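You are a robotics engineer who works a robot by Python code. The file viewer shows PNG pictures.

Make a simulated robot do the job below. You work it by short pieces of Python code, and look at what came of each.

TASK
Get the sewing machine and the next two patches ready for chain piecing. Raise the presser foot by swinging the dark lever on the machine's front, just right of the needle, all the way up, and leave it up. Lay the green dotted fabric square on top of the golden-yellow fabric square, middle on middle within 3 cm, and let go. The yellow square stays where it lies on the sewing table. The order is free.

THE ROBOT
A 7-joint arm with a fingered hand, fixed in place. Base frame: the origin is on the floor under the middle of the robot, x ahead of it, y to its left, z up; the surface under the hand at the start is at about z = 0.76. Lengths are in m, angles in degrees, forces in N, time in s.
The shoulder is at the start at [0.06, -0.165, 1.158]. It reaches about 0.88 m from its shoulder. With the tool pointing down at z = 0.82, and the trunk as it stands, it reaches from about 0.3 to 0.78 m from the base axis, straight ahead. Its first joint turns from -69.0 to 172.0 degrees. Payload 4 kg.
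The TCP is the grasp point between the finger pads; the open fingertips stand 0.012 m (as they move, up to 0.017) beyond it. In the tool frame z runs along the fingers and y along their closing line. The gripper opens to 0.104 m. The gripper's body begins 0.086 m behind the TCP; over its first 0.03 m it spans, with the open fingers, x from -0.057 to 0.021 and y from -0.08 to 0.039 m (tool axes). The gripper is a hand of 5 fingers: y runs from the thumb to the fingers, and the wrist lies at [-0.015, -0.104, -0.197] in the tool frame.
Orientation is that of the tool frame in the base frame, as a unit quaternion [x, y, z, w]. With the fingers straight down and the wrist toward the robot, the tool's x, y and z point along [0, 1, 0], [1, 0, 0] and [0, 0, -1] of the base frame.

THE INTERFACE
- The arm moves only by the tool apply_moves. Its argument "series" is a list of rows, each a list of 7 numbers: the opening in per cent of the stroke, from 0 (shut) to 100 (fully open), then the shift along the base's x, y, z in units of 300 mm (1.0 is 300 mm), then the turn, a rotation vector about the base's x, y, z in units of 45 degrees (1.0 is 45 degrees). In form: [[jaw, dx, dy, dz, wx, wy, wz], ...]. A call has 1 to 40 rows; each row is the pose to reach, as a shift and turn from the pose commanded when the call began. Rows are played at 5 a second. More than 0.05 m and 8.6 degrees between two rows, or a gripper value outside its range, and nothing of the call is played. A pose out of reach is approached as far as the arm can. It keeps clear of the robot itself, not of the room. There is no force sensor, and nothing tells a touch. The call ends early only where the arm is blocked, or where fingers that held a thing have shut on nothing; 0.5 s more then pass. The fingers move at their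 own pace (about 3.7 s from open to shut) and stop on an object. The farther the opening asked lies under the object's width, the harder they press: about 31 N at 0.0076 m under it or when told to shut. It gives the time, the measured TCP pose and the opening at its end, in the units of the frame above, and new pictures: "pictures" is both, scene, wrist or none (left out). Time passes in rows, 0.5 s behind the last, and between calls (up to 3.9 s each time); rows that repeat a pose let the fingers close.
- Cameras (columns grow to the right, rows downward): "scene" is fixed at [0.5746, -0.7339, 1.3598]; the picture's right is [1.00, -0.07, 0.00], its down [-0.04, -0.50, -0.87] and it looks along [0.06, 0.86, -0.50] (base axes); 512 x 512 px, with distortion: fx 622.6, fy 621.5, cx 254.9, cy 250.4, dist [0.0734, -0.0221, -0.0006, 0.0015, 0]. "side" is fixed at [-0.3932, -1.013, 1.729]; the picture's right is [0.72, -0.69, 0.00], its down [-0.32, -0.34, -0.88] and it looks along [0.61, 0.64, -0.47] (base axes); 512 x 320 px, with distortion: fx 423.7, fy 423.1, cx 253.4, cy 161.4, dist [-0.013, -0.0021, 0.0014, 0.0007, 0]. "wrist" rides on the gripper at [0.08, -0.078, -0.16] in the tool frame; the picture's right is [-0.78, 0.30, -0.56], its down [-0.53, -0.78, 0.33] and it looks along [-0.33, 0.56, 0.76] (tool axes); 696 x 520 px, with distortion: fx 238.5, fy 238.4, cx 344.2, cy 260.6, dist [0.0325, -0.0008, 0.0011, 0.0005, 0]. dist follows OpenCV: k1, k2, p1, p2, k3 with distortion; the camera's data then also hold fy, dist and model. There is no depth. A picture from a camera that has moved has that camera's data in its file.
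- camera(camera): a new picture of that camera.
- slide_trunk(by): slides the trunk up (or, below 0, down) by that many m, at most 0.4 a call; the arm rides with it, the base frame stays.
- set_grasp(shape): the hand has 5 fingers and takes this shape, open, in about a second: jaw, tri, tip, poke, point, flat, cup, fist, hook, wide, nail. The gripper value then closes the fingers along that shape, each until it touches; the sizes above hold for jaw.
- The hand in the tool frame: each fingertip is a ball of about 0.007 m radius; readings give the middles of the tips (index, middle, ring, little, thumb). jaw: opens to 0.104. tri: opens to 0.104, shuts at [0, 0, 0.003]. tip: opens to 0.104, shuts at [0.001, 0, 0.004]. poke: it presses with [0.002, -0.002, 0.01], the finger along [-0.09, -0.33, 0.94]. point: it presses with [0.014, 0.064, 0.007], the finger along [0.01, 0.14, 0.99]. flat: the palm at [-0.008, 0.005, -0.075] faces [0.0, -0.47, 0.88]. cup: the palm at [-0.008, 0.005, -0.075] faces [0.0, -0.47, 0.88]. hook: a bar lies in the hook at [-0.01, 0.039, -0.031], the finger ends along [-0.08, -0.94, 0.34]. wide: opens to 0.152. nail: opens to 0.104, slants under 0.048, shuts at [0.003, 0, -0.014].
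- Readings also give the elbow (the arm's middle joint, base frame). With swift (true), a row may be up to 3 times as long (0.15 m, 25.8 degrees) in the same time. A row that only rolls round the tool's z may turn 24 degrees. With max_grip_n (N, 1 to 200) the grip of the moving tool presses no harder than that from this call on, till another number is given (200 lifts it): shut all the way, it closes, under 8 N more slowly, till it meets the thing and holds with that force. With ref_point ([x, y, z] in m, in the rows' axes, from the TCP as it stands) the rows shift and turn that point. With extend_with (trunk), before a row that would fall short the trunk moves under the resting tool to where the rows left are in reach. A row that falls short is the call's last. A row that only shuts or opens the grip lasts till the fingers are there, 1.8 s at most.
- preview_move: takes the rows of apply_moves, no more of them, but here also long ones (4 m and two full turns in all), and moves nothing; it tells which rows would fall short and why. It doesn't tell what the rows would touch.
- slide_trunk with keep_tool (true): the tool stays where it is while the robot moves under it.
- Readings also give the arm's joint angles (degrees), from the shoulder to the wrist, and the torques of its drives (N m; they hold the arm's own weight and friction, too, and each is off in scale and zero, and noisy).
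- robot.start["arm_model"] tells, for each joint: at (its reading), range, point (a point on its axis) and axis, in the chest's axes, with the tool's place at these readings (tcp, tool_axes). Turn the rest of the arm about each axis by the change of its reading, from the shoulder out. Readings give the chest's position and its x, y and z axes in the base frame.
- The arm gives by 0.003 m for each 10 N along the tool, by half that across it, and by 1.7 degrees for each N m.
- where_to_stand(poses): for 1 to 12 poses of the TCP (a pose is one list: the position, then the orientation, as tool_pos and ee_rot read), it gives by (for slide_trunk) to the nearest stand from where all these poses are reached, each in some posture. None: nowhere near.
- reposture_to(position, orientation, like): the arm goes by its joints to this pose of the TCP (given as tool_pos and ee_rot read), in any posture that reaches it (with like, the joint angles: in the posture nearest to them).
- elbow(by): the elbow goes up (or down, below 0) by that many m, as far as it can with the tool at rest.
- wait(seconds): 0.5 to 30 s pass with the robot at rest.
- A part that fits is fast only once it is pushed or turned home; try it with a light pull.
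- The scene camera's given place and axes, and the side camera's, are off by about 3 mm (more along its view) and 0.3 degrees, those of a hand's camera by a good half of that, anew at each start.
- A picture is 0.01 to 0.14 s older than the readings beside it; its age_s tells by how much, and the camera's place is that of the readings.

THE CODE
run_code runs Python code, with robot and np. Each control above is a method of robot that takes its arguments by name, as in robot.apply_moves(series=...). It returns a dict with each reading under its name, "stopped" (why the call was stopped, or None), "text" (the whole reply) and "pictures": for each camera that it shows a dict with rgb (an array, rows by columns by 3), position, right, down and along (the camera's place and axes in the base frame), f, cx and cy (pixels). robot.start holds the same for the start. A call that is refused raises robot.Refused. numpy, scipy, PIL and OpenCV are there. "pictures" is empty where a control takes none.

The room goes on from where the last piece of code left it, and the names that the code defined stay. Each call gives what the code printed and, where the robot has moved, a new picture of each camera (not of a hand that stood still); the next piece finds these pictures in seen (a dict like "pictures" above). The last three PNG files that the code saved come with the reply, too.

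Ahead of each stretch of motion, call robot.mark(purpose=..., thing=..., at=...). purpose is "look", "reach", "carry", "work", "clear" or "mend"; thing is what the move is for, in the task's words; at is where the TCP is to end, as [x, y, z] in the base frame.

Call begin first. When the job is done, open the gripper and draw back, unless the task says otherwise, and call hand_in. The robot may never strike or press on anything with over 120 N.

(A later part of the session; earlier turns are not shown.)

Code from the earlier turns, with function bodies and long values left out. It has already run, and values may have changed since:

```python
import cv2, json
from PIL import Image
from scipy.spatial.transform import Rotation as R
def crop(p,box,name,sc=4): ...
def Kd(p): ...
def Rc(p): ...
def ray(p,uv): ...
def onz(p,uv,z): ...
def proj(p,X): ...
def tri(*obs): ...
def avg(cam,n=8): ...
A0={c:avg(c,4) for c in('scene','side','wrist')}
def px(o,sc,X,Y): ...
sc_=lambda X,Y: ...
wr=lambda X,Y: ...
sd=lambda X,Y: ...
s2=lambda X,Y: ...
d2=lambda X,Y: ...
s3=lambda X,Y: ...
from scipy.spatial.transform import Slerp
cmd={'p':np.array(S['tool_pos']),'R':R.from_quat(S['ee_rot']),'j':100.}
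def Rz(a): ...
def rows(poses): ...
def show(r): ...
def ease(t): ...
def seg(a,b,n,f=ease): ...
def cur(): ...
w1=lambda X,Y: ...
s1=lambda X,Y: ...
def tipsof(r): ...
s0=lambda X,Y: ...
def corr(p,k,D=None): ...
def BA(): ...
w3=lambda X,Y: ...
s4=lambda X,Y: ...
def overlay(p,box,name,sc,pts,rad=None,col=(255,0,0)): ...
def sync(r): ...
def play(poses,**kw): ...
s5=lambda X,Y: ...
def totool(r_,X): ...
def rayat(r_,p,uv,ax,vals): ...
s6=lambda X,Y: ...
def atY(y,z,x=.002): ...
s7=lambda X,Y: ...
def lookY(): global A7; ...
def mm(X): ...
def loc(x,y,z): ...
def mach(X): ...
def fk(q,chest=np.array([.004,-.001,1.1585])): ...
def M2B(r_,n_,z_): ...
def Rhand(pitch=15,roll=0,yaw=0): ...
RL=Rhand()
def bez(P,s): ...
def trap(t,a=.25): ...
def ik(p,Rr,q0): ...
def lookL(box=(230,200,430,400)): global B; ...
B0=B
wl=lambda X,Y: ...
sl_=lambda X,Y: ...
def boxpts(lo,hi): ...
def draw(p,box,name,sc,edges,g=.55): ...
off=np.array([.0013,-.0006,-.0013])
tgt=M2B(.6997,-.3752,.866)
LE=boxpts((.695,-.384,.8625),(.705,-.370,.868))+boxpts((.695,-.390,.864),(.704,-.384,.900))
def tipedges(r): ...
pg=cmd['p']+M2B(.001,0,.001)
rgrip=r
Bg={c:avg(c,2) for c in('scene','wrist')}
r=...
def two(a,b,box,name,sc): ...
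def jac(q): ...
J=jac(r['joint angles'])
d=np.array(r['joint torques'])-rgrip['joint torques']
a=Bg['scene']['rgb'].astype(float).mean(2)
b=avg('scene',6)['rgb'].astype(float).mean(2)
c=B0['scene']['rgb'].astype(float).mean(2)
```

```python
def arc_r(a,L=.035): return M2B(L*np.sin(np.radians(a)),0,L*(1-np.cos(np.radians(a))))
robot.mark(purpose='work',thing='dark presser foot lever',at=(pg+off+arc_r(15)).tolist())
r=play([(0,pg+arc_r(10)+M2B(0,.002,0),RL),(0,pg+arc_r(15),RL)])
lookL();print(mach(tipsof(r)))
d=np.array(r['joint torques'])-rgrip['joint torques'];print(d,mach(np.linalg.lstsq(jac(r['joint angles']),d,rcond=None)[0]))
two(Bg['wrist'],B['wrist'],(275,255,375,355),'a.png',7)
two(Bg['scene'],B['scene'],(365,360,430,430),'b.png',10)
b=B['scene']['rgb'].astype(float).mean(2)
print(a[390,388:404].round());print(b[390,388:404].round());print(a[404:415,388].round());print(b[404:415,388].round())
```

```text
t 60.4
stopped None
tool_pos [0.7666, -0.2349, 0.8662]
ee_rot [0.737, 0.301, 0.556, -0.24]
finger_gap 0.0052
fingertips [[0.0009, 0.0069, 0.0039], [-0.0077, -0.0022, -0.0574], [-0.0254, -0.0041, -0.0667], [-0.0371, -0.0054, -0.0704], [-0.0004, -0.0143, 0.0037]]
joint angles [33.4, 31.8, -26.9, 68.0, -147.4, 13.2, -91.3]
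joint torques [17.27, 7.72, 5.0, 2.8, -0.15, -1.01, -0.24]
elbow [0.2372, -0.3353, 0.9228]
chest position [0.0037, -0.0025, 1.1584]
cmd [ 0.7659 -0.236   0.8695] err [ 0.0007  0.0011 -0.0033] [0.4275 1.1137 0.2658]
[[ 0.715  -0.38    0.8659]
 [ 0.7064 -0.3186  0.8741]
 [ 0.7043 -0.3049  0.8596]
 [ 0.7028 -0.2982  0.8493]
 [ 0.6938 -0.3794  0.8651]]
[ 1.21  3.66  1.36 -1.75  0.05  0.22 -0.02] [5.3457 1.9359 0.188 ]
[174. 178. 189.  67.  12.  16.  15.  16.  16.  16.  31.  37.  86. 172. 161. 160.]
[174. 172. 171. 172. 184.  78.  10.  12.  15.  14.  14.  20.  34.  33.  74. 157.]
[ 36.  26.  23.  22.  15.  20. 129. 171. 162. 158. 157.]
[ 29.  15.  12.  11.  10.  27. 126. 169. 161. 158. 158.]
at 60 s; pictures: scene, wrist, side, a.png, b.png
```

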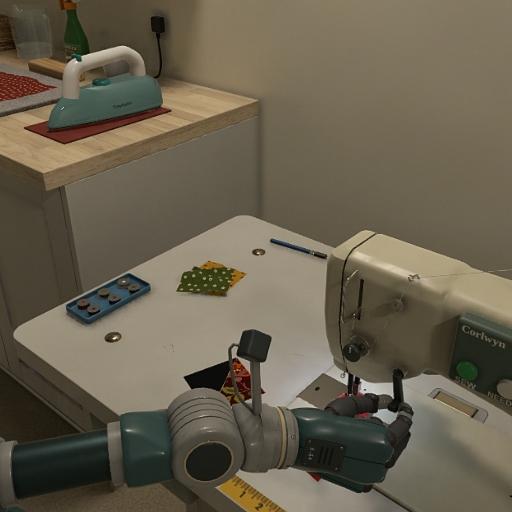

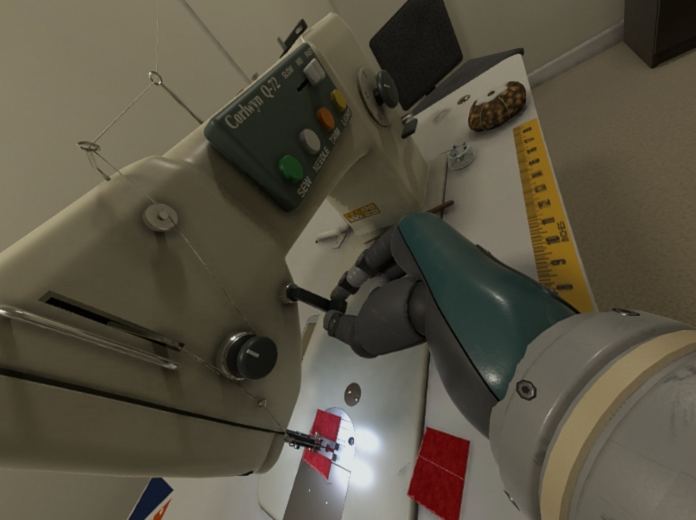

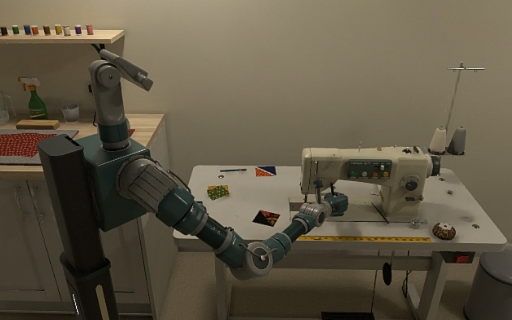

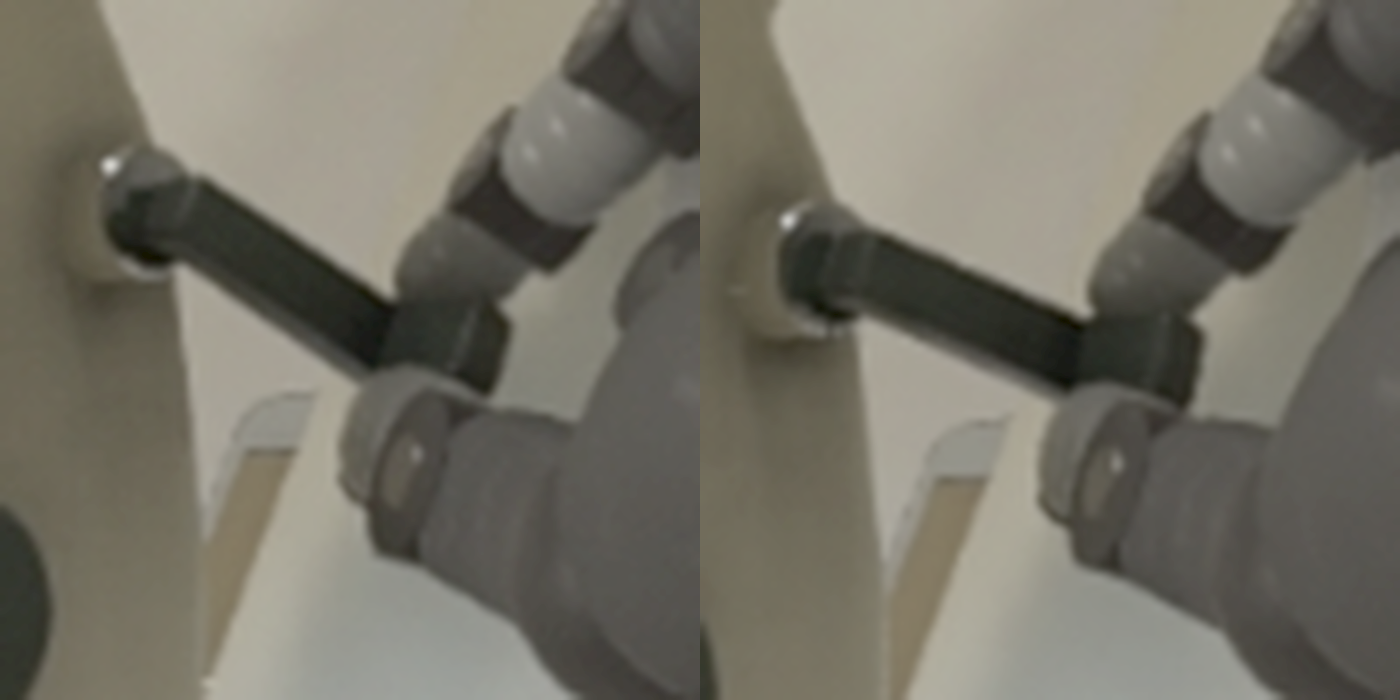

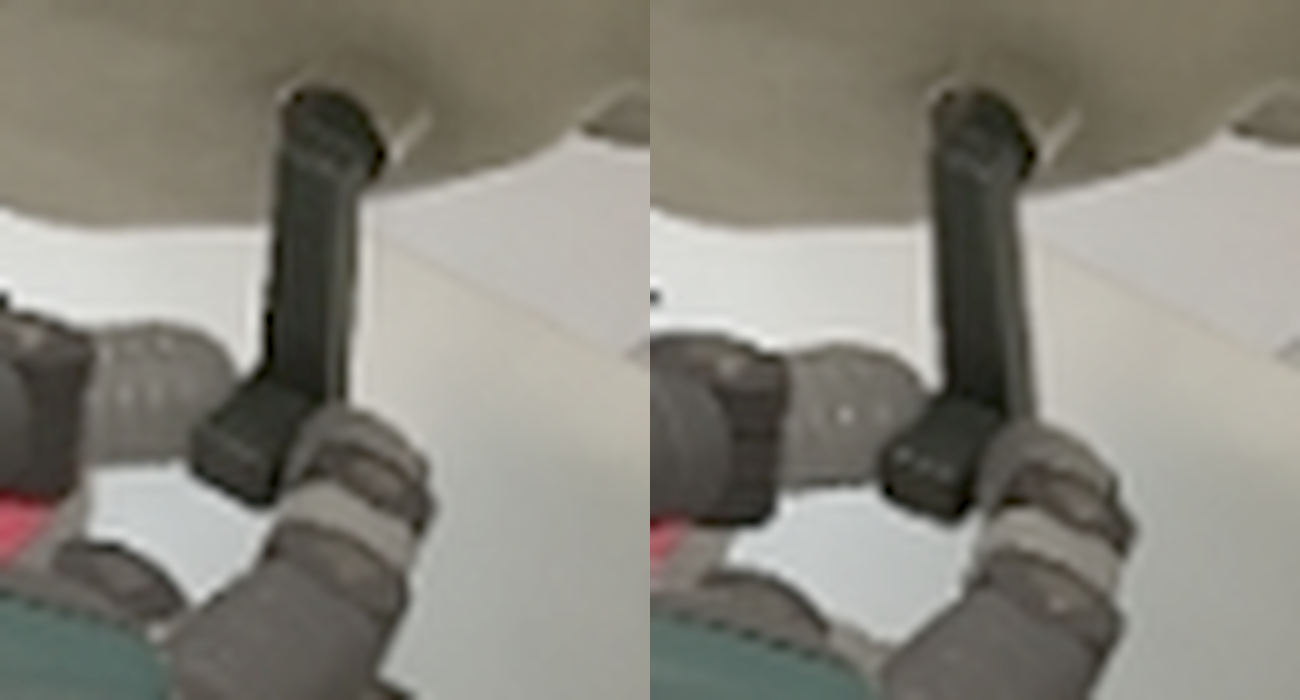

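```python
def lp(a,roll=None,pitch=15): return (0,pg+arc_r(a)+[0,0,.0007],Rhand(pitch,(a-7 if roll is None else roll)))
ps=[lp(21,8),lp(27,16),lp(33,24),lp(40,32),lp(47,40),lp(54,47),lp(60,53)]
print(robot.preview_move(series=rows(ps+[lp(a) for a in range(68,110,8)]))['text'])
q=np.array(r['joint angles'])
for j,p,Rr in ps+[lp(a) for a in range(68,110,8)]:
    q=ik(p,Rr,q);pts=fk(q)[2];print(q.round(),mach(pts[3]).round(3),mach(pts[5]).round(3),mach(pts[6]).round(3))
robot.mark(purpose='work',thing='dark presser foot lever',at=(ps[-1][1]+off).tolist())
r=play(ps)
PV=np.array([.6992,-.387,.9005])
def levE(t):
    c,s=np.cos(np.radians(t)),np.sin(np.radians(t));Mx=np.array([[c,0,-s],[0,1,0],[s,0,c]])
    return [(PV+Mx@(a-PV),PV+Mx@(b-PV)) for a,b in LE]
def rep(t):
    lookL();T=mach(tipsof(r));print(T);m=(T[0]+T[4])/2-PV;print('tips angle',np.degrees(np.arctan2(m[0],-m[2])),np.hypot(m[0],m[2]))
    d=np.array(r['joint torques'])-rgrip['joint torques'];print(d,mach(np.linalg.lstsq(jac(r['joint angles']),d,rcond=None)[0]))
    draw(corr(B['wrist'],'wrist'),(270,250,390,370),'a.png',8,levE(t))
    draw(corr(B['scene'],'scene'),(335,330,475,440),'b.png',8,levE(t))
rep(53)
```

```text
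would fall short: row 9, 10, 11, 12, 13 (row 9: the arm is stretched; short by 0.004 m and 6.0 degrees; the last pose is in reach with the trunk moved by -0.2 m; with extend_with the robot looks for a place from which the rows are in reach)
fingertips at the last pose, as now bent (base frame): [[0.787, -0.248, 0.918], [0.751, -0.299, 0.927], [0.757, -0.316, 0.93], [0.763, -0.328, 0.931], [0.787, -0.257, 0.899]]
[  35.   33.  -31.   64. -149.    3.  -94.] [0.412 0.072 0.93 ] [ 0.611 -0.177  0.894] [ 0.643 -0.22   0.887]
[  37.   34.  -35.   60. -151.   -5.  -95.] [0.418 0.071 0.938] [ 0.619 -0.173  0.882] [ 0.651 -0.218  0.88 ]
[  39.   34.  -39.   56. -154.  -13.  -96.] [0.423 0.065 0.944] [ 0.629 -0.17   0.871] [ 0.659 -0.216  0.873]
[  41.   34.  -41.   50. -158.  -22.  -97.] [0.428 0.056 0.95 ] [ 0.641 -0.167  0.862] [ 0.669 -0.213  0.868]
[  44.   32.  -44.   43. -161.  -31.  -99.] [0.431 0.043 0.957] [ 0.655 -0.164  0.855] [ 0.68  -0.212  0.864]
[  47.   31.  -45.   36. -164.  -39. -101.] [0.434 0.027 0.964] [ 0.667 -0.162  0.851] [ 0.69  -0.21   0.863]
[  50.   29.  -49.   29. -164.  -46. -104.] [0.438 0.01  0.974] [ 0.679 -0.16   0.848] [ 0.699 -0.209  0.862]
[  58.   22.  -56.    8. -164.  -62. -105.] [ 0.435 -0.043  0.997] [ 0.694 -0.159  0.847] [ 0.71  -0.208  0.864]
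[  59.   22.  -58.    7. -164.  -65. -110.] [ 0.437 -0.044  1.002] [ 0.699 -0.156  0.854] [ 0.712 -0.206  0.871]
[  60.   23.  -60.    7. -164.  -67. -116.] [ 0.44  -0.043  1.006] [ 0.705 -0.153  0.862] [ 0.715 -0.204  0.88 ]
[  61.   23.  -63.    7. -164.  -70. -121.] [ 0.443 -0.042  1.011] [ 0.71  -0.15   0.871] [ 0.718 -0.202  0.889]
[  62.   24.  -66.    7. -164.  -72. -126.] [ 0.446 -0.041  1.016] [ 0.716 -0.148  0.881] [ 0.72  -0.2    0.899]
[  63.   25.  -70.    7. -164.  -75. -131.] [ 0.449 -0.04   1.021] [ 0.722 -0.147  0.892] [ 0.723 -0.199  0.908]
t 62.3
stopped None
tool_pos [0.7835, -0.2511, 0.8849]
ee_rot [0.525, 0.596, 0.606, 0.036]
finger_gap 0.0059
fingertips [[0.0008, 0.0083, 0.004], [-0.0077, -0.0022, -0.0574], [-0.0254, -0.0041, -0.0667], [-0.0371, -0.0054, -0.0704], [0.0011, -0.0138, 0.0031]]
joint angles [54.3, 31.9, -68.3, 30.7, -142.7, -46.7, -109.2]
joint torques [19.22, 4.55, 3.55, -0.67, 0.33, -0.7, -0.16]
elbow [0.3074, -0.3276, 0.9881]
chest position [0.0041, -0.0027, 1.1583]
cmd [ 0.7809 -0.251   0.8865] err [ 0.0026 -0.0001 -0.0016] [ 0.5115  0.8208 -0.0301]
[[ 0.736  -0.3822  0.8906]
 [ 0.7365 -0.3194  0.8937]
 [ 0.7493 -0.3072  0.8842]
 [ 0.7578 -0.3015  0.8772]
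 [ 0.7222 -0.3767  0.8742]]
tips angle 58.88510650065179 0.03494771664452426
[ 3.16  0.49 -0.09 -5.22  0.53  0.53  0.06] [ 15.2077 -10.1453  -3.3682]
at 62 s; pictures: scene, wrist, side, a.png, b.png
```

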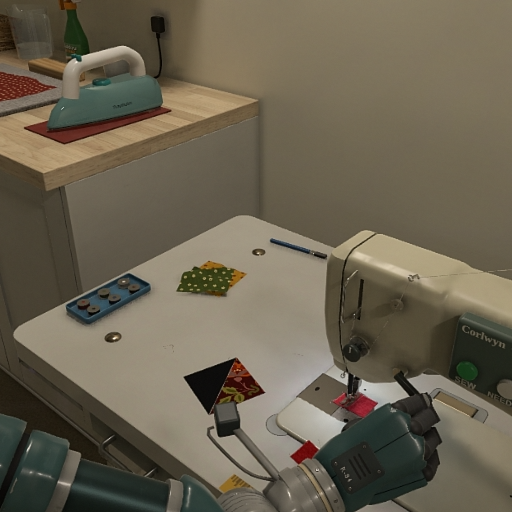

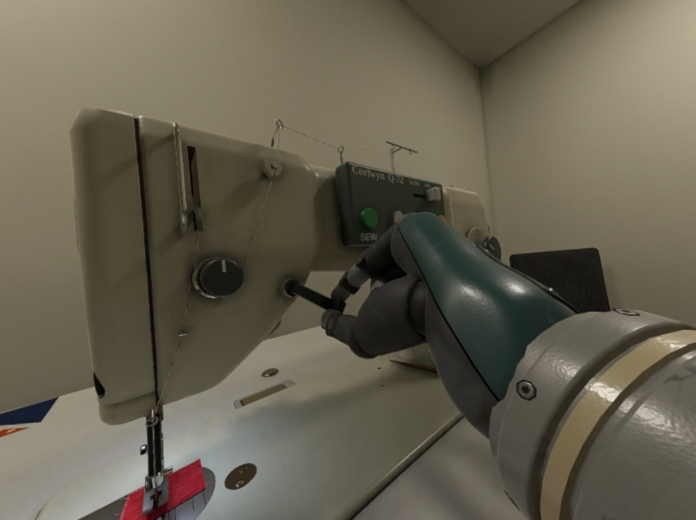

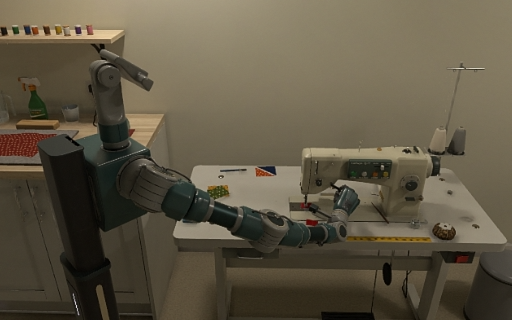

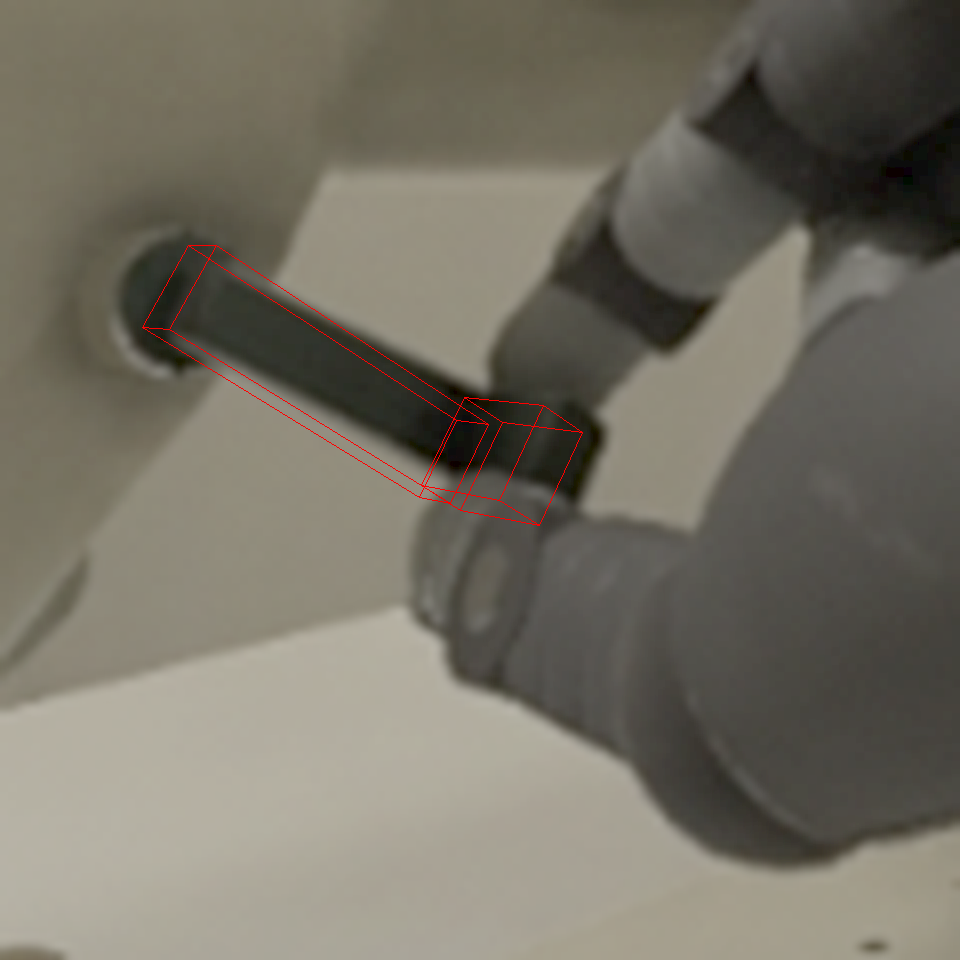

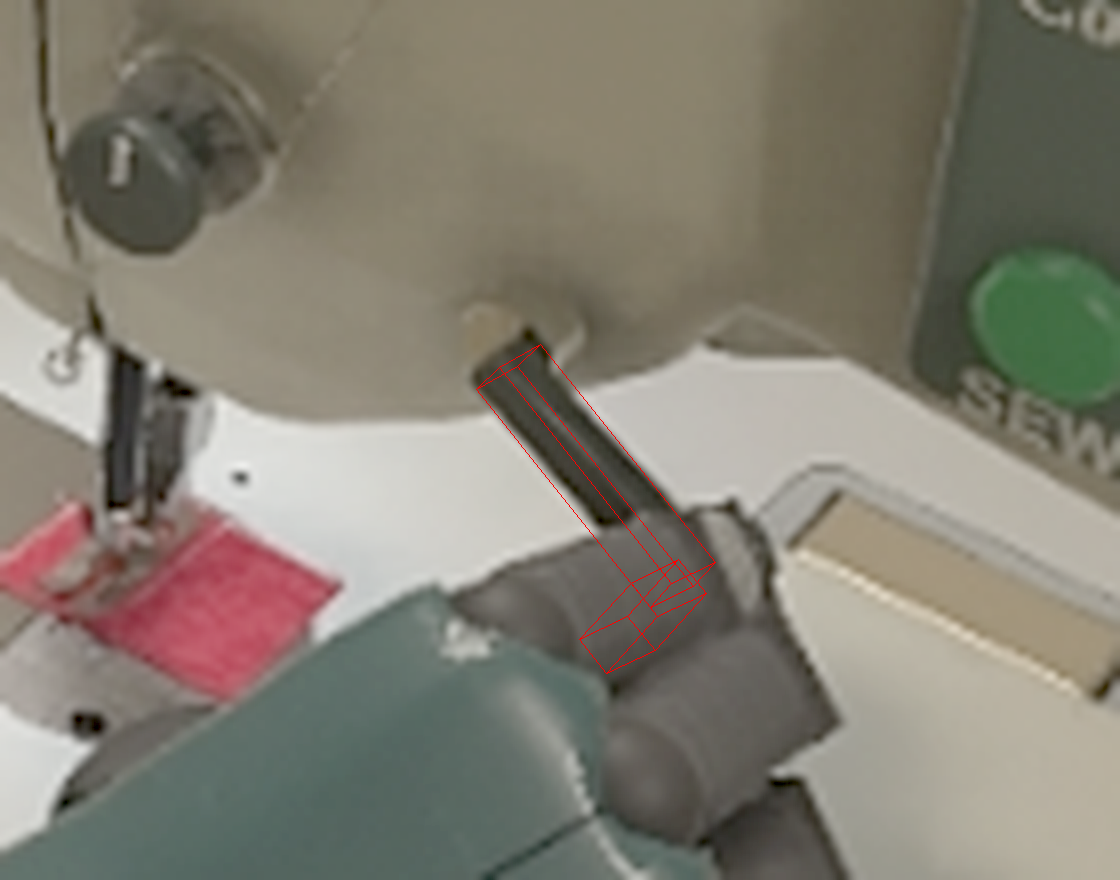

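```python
def lp(a,roll,yaw,pitch=15): return (0,pg+arc_r(a)+[0,0,.0007]+M2B(.004*np.sin(np.radians(yaw)),0,0),Rhand(pitch,roll,yaw))
ps=[lp(66,58,-2),lp(73,63,-5),lp(79,68,-7.5),lp(85,72,-10)]
more=[lp(92,78,-12),lp(99,84,-14),lp(106,90,-16),lp(113,96,-18)]
t=robot.preview_move(series=rows(ps+more))['text'];print(t)
q=np.array(r['joint angles'])
for j,p,Rr in ps+more:
    q=ik(p,Rr,q);pts=fk(q)[2];print(q.round(),mach(pts[3]).round(3),mach(pts[5]).round(3),mach(pts[6]).round(3))
if t.startswith('every'):
    robot.mark(purpose='work',thing='dark presser foot lever',at=(ps[-1][1]+off).tolist())
    r=play(ps); rep(80)
```

```text
every row is in reach
fingertips at the last pose, as now bent (base frame): [[0.788, -0.248, 0.922], [0.736, -0.285, 0.929], [0.737, -0.303, 0.931], [0.739, -0.316, 0.931], [0.782, -0.253, 0.901]]
[  55.   30.  -68.   27. -144.  -51. -113.] [0.447 0.005 0.99 ] [ 0.681 -0.161  0.848] [ 0.7   -0.21   0.863]
[  54.   30.  -67.   28. -143.  -51. -119.] [0.447 0.007 0.989] [ 0.68  -0.162  0.848] [ 0.699 -0.211  0.865]
[  54.   30.  -66.   28. -144.  -52. -124.] [0.446 0.007 0.989] [ 0.68  -0.163  0.849] [ 0.699 -0.211  0.868]
[  53.   31.  -64.   30. -144.  -52. -129.] [0.447 0.012 0.988] [ 0.678 -0.164  0.852] [ 0.697 -0.212  0.871]
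[  54.   31.  -65.   29. -145.  -54. -133.] [0.448 0.01  0.99 ] [ 0.681 -0.163  0.855] [ 0.699 -0.211  0.874]
[  54.   31.  -65.   29. -147.  -55. -137.] [0.449 0.01  0.992] [ 0.684 -0.162  0.859] [ 0.7   -0.211  0.879]
[  55.   32.  -65.   29. -148.  -56. -142.] [0.451 0.013 0.994] [ 0.686 -0.161  0.864] [ 0.7   -0.21   0.884]
[  55.   33.  -65.   31. -149.  -56. -146.] [0.453 0.017 0.997] [ 0.688 -0.16   0.87 ] [ 0.7  -0.21  0.89]
t 63.6
stopped None
tool_pos [0.7861, -0.2533, 0.8965]
ee_rot [0.48, 0.635, 0.575, 0.187]
finger_gap 0.0054
fingertips [[0.001, 0.0059, 0.0038], [-0.0077, -0.0022, -0.0574], [-0.0254, -0.0041, -0.0667], [-0.0371, -0.0054, -0.0704], [0.0009, -0.0159, 0.0027]]
joint angles [52.8, 32.0, -63.6, 32.9, -142.9, -49.2, -130.0]
joint torques [24.22, 7.1, 6.33, 1.53, 1.22, -1.8, -0.18]
elbow [0.3038, -0.3302, 0.985]
chest position [0.0049, -0.0047, 1.1602]
cmd [ 0.7836 -0.2537  0.9009] err [ 0.0025  0.0004 -0.0044] [ 0.5258  1.0502 -0.3833]
[[ 0.7369 -0.3817  0.9012]
 [ 0.7315 -0.3199  0.9075]
 [ 0.7454 -0.3063  0.9027]
 [ 0.755  -0.2996  0.8988]
 [ 0.7288 -0.3765  0.8816]]
tips angle 74.81281743656159 0.03483244016807095
[ 8.16  3.04  2.69 -3.02  1.42 -0.57  0.04] [13.0855 -5.5616  5.5679]
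at 64 s; pictures: scene, wrist, side, a.png, b.png
```

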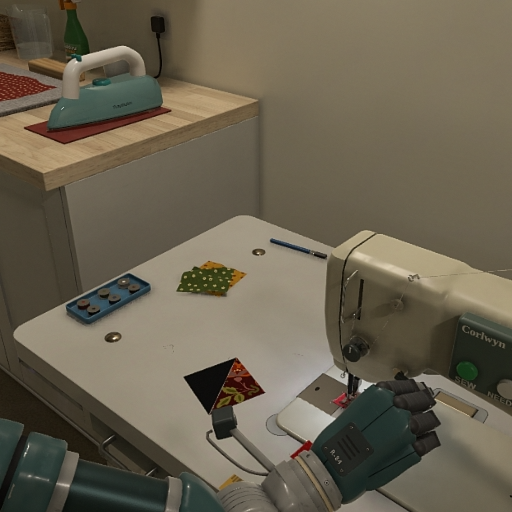

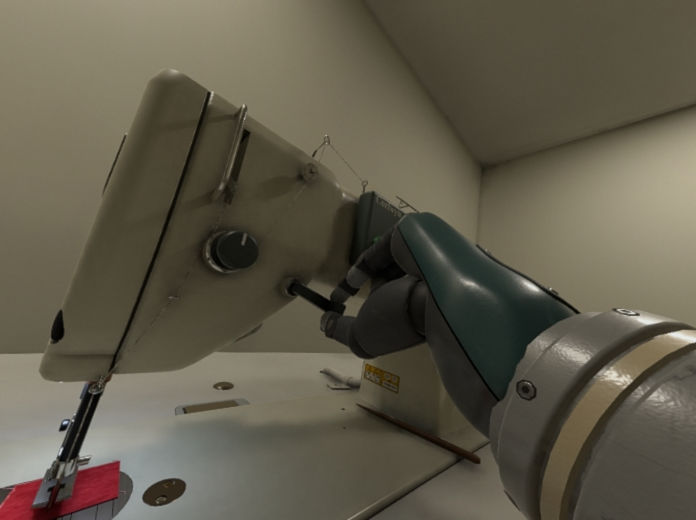

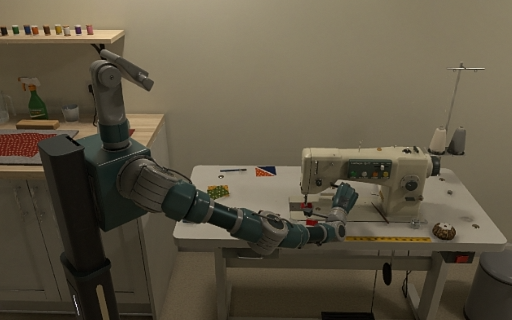

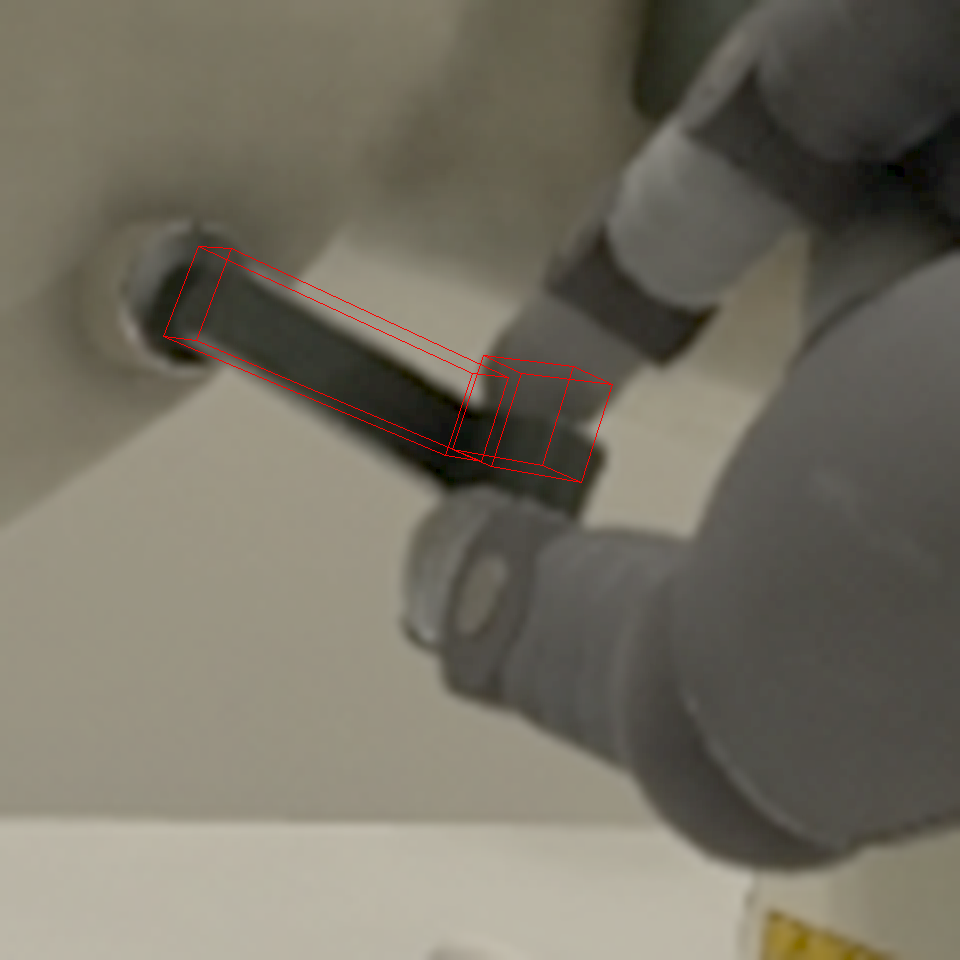

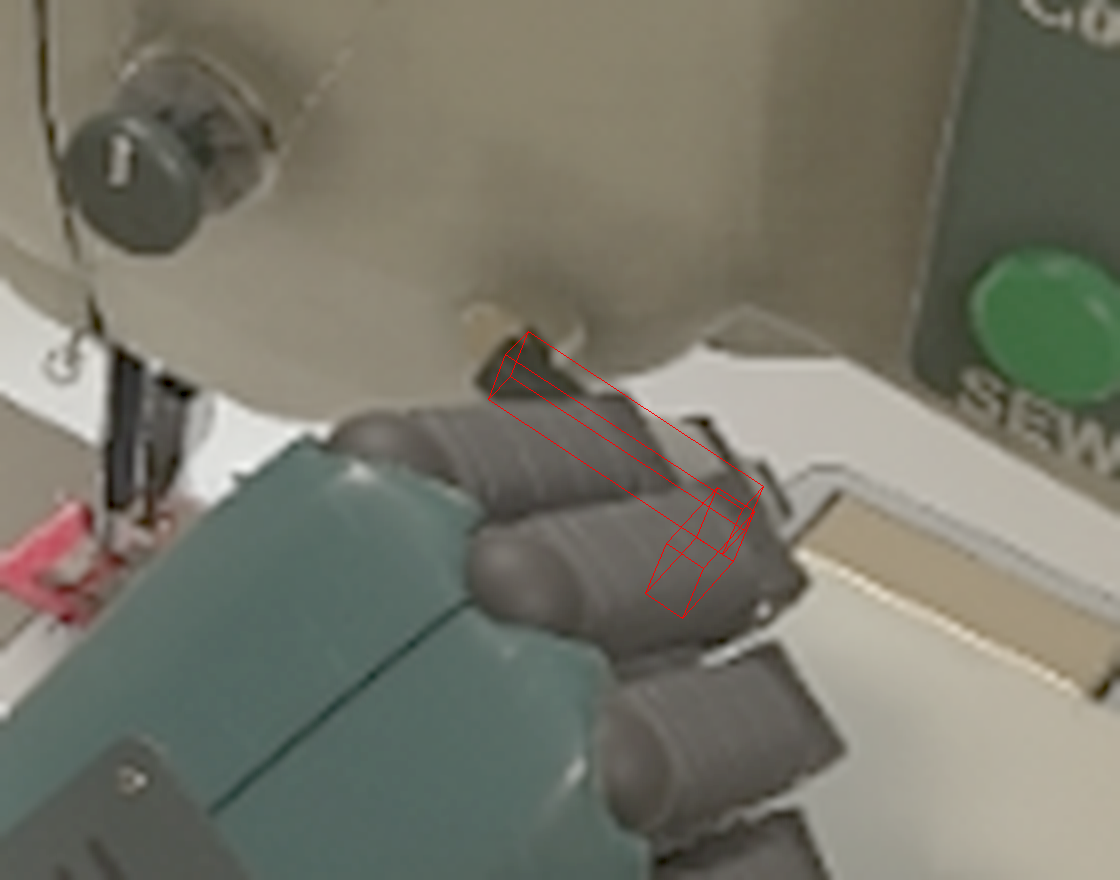

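```python
Bp=B; rp=r
def levang(p):
    # angle of the dark bar, read in its front plane
    g=p['rgb'].astype(np.float32).mean(2); cs=[]
    t0=np.radians(72); d=np.array([np.sin(t0),0,-np.cos(t0)]); e=np.array([np.cos(t0),0,np.sin(t0)])
    ss=np.arange(.012,.0245,.001); ws=np.arange(-.012,.012,.0001)
    for s in ss:
        uv=proj(p,np.array([M2B(*(PV+s*d+w*e)) for w in ws])).astype(np.float32)
        v=cv2.remap(g,uv[None,:,0],uv[None,:,1],cv2.INTER_CUBIC)[0]; gr=np.gradient(cv2.GaussianBlur(v[None],(0,0),4)[0])
        cs.append((ws[gr.argmin()]+ws[gr.argmax()])/2)
    k=np.polyfit(ss,cs,1); return 72+np.degrees(np.arctan(k[0])),72+np.degrees(np.mean(cs)/ss.mean())
print(levang(corr(Bp['wrist'],'wrist')))
ps=[lp(89,72,-10),lp(92,72,-10)]
robot.mark(purpose='work',thing='dark presser foot lever',at=(ps[-1][1]+off).tolist())
r=play(ps); rep(71); print(levang(corr(B['wrist'],'wrist')))
d=np.array(r['joint torques'])-rp['joint torques'];print(d,mach(np.linalg.lstsq(jac(r['joint angles']),d,rcond=None)[0]))
two(Bp['scene'],B['scene'],(335,360,415,420),'c.png',8)
```

```text
(np.float64(74.86240522611173), np.float64(75.41570993251042))
t 64.2
stopped None
tool_pos [0.7864, -0.2537, 0.8985]
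ee_rot [0.482, 0.635, 0.575, 0.185]
finger_gap 0.0064
fingertips [[0.0014, 0.0043, 0.0034], [-0.0077, -0.0022, -0.0574], [-0.0254, -0.0041, -0.0667], [-0.0371, -0.0054, -0.0704], [-0.0007, -0.0184, 0.0037]]
joint angles [52.6, 32.9, -63.4, 34.8, -142.6, -48.1, -130.4]
joint torques [27.42, 7.08, 8.66, 2.69, 1.82, -2.63, -0.05]
elbow [0.298, -0.3337, 0.9848]
chest position [0.0061, -0.0043, 1.1586]
cmd [ 0.7837 -0.2538  0.9052] err [ 0.0027  0.0001 -0.0067] [ 0.6779  1.328  -0.397 ]
[[ 0.7363 -0.3811  0.9019]
 [ 0.732  -0.3199  0.9096]
 [ 0.746  -0.3062  0.9047]
 [ 0.7555 -0.2995  0.9008]
 [ 0.7299 -0.3764  0.8806]]
tips angle 74.74424088716272 0.03516109383924267
[11.36  3.02  5.02 -1.86  2.02 -1.4   0.17] [13.1009 -5.8283 10.4111]
(np.float64(73.7938419103318), np.float64(73.17529804129376))
[ 3.2  -0.02  2.33  1.16  0.6  -0.83  0.13] [-0.0554 -0.14    4.8751]
at 64 s; pictures: scene, wrist, side, a.png, b.png, c.png
```

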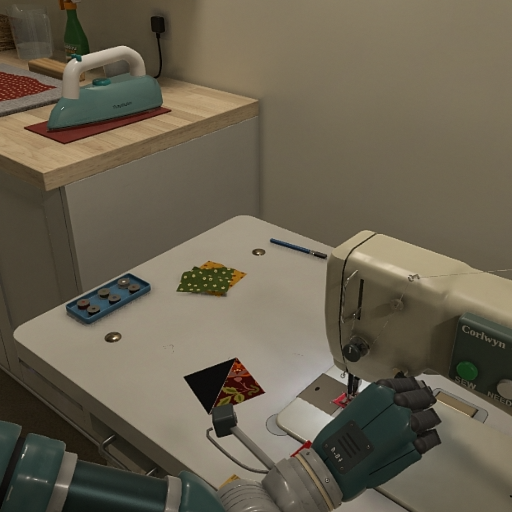

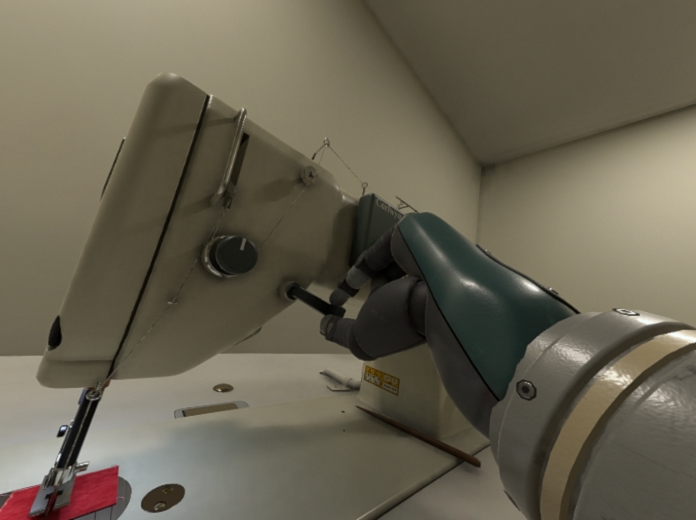

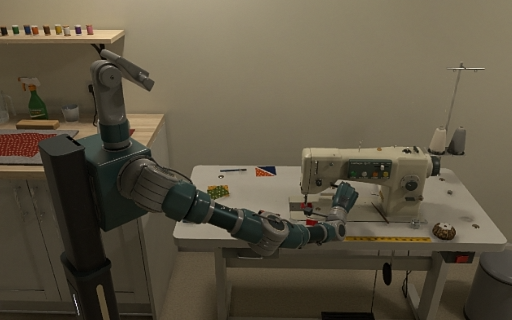

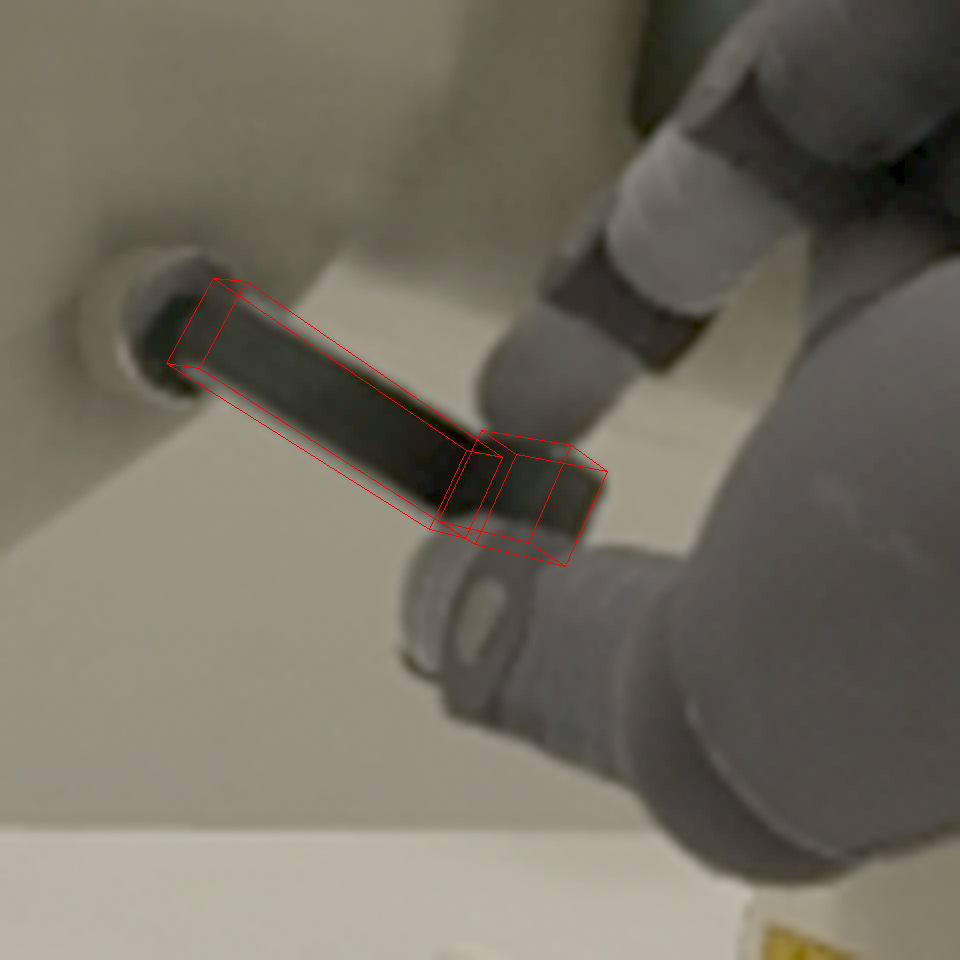

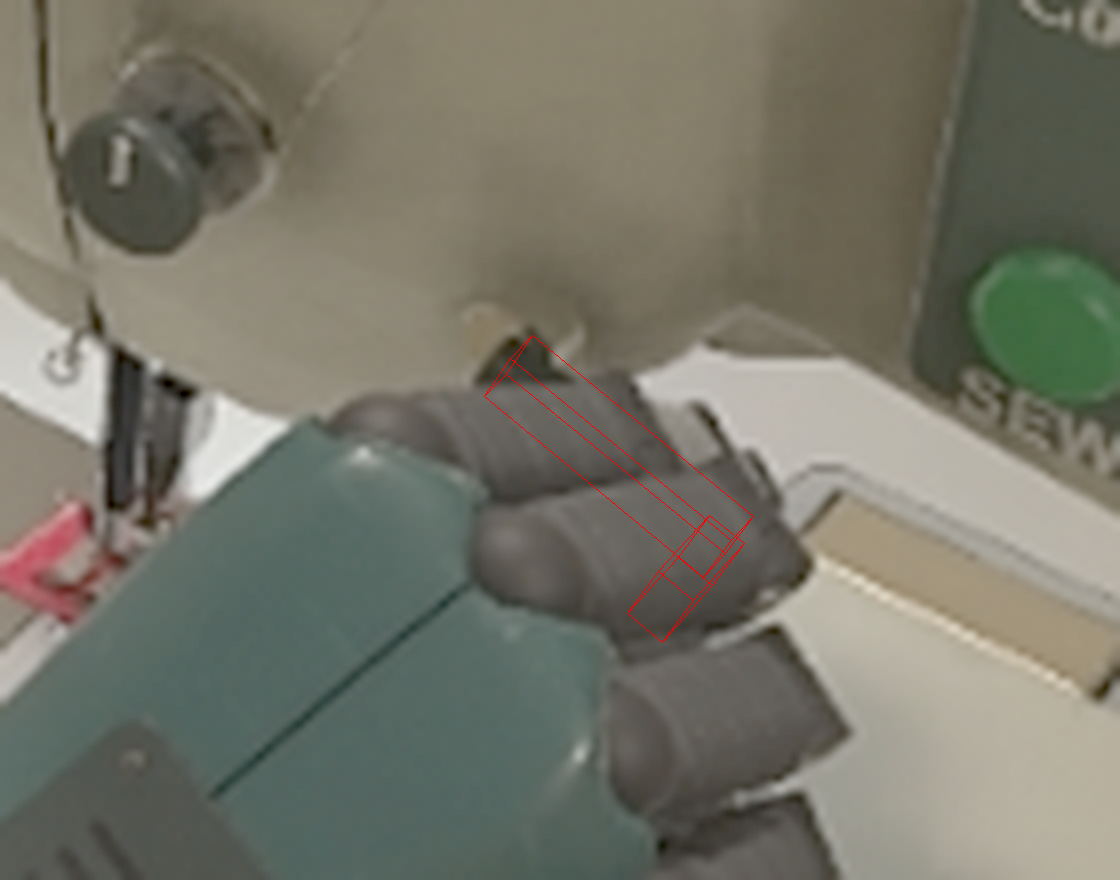

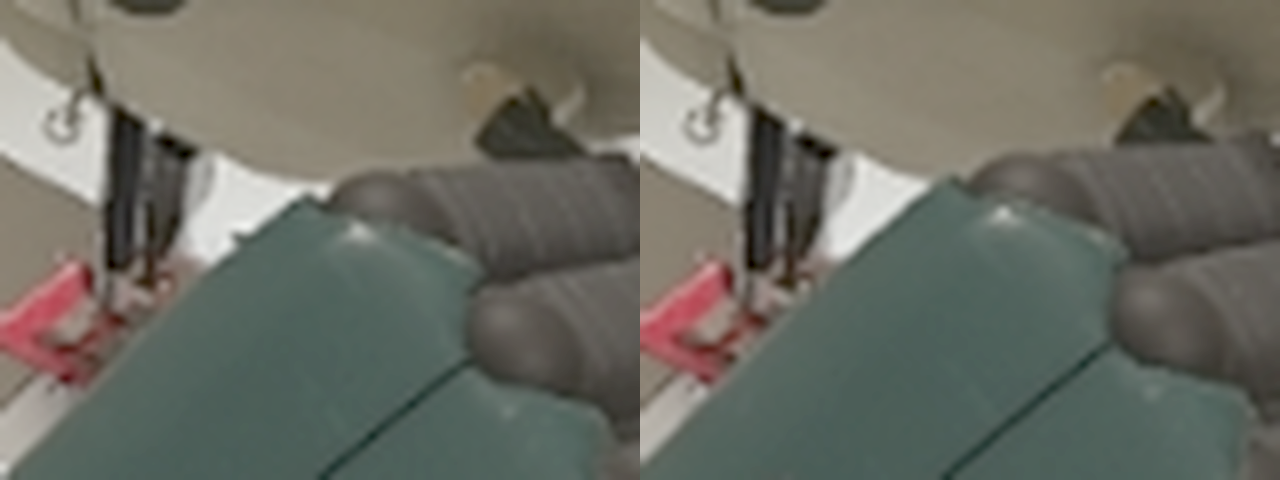

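```python
Bs=B
j,p1,R1=lp(81,72,-10)
ps=[(12,lp(86,72,-10)[1],R1),(20,lp(83,72,-10)[1],R1),(26,p1,R1),(28,p1+M2B(0,.002,0),R1)]
end=(100,p1+M2B(-.03,.115,.008),Rhand(15,60,-10))
n=12; sl=Slerp([0,1],R.concatenate([R1,end[2]]))
for i in range(1,n+1):
    s=ease(i/n)
    ps.append((28 if i<4 else 28+72*(i-3)/9,bez([p1+M2B(0,.002,0),p1+M2B(0,.06,0),end[1]],s),sl(s*s)))
t=robot.preview_move(series=rows(ps))['text'];print(t)
if t.startswith('every'):
    robot.mark(purpose='clear',thing='dark presser foot lever',at=(end[1]+off).tolist())
    r=play(ps)
    lookL()
    print(levang(corr(B['wrist'],'wrist')),levang(corr(B['scene'],'scene')))
    two(A0['scene'],B['scene'],(325,335,445,440),'a.png',6)
    two(Bs['scene'],B['scene'],(335,360,415,420),'b.png',8)
    two(A0['scene'],B['scene'],(165,240,275,315),'c.png',6)
```

```text
every row is in reach
fingertips at the last pose, as now bent (base frame): [[0.686, -0.312, 0.908], [0.639, -0.352, 0.914], [0.638, -0.369, 0.906], [0.638, -0.38, 0.899], [0.677, -0.307, 0.888]]
t 67.9
stopped None
tool_pos [0.682, -0.3132, 0.9043]
ee_rot [0.543, 0.582, 0.591, 0.128]
finger_gap 0.0967
fingertips [[-0.0002, 0.0586, 0.0027], [-0.0087, -0.003, -0.0475], [-0.0254, -0.007, -0.0557], [-0.0354, -0.0086, -0.0617], [0.0001, -0.0589, 0.001]]
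joint angles [32.5, 54.1, -51.3, 70.1, -125.5, -37.8, -139.1]
joint torques [14.26, 9.54, 6.5, 1.27, -0.09, -1.28, -0.14]
elbow [0.1853, -0.431, 0.9876]
chest position [0.0027, -0.0037, 1.1584]
cmd [ 0.6809 -0.3136  0.9065] err [ 0.0011  0.0004 -0.0022] [ 0.3127  0.8909 -0.4442]
(np.float64(73.69948608190015), np.float64(73.21202610508419)) (np.float64(73.10170611520637), np.float64(71.06955571730869))
at 68 s; pictures: scene, wrist, side, a.png, b.png, c.png
```

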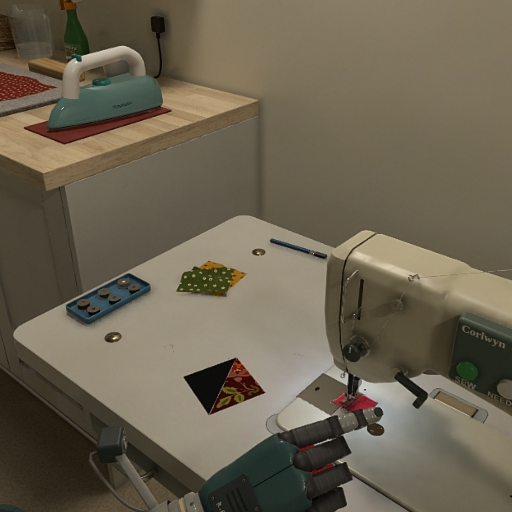

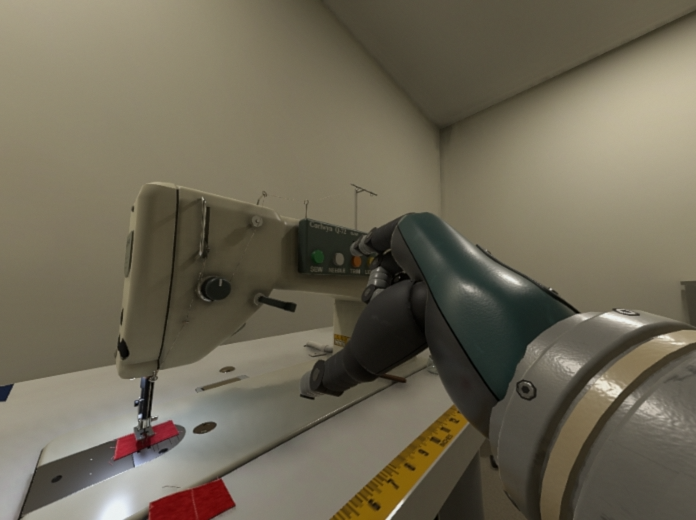

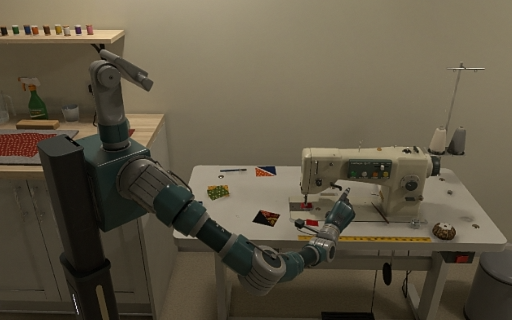

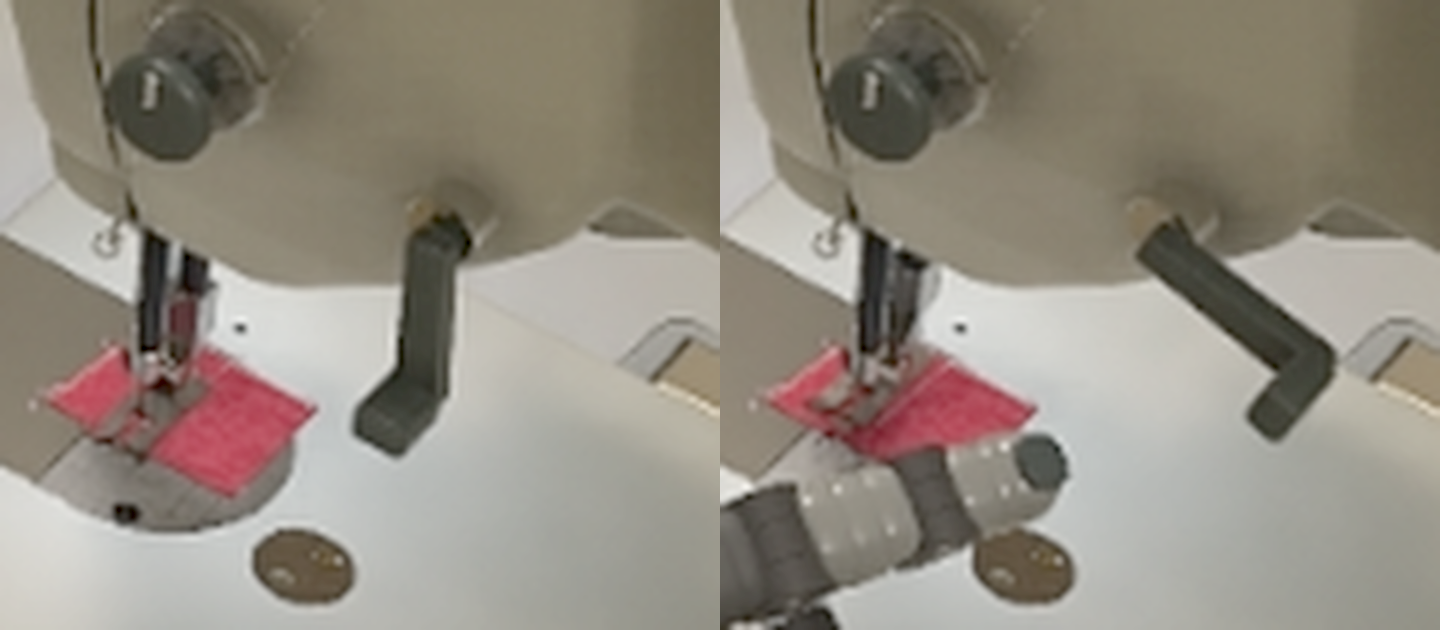

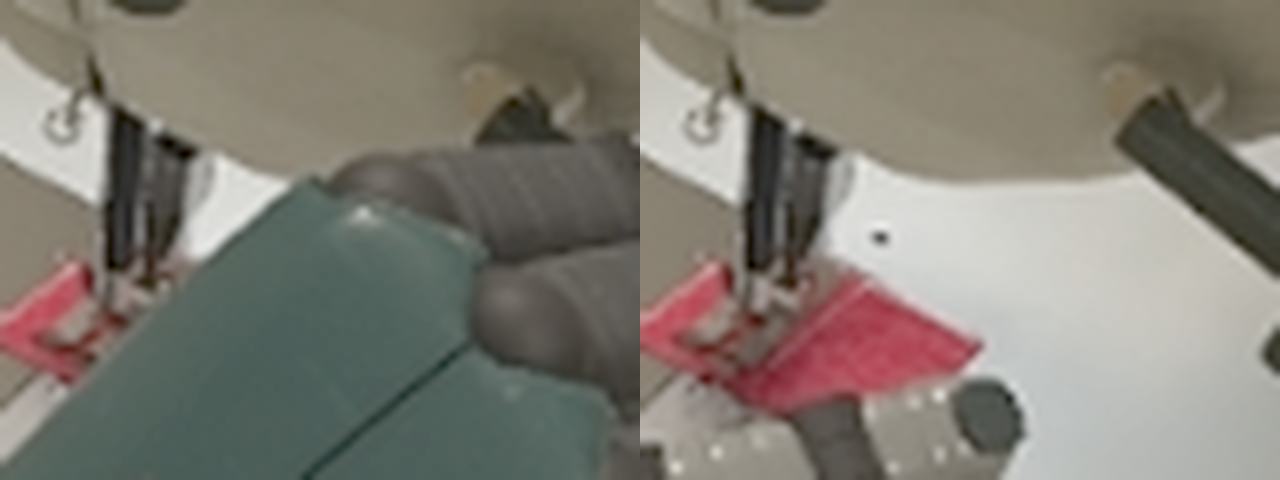

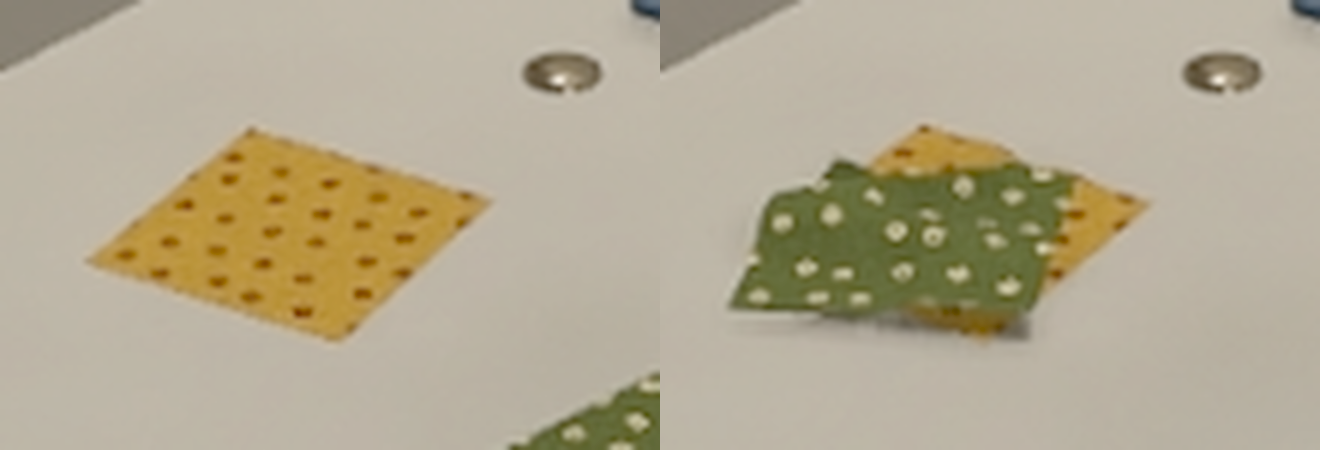

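Request:
hand_in()

```text
Handed in.
```

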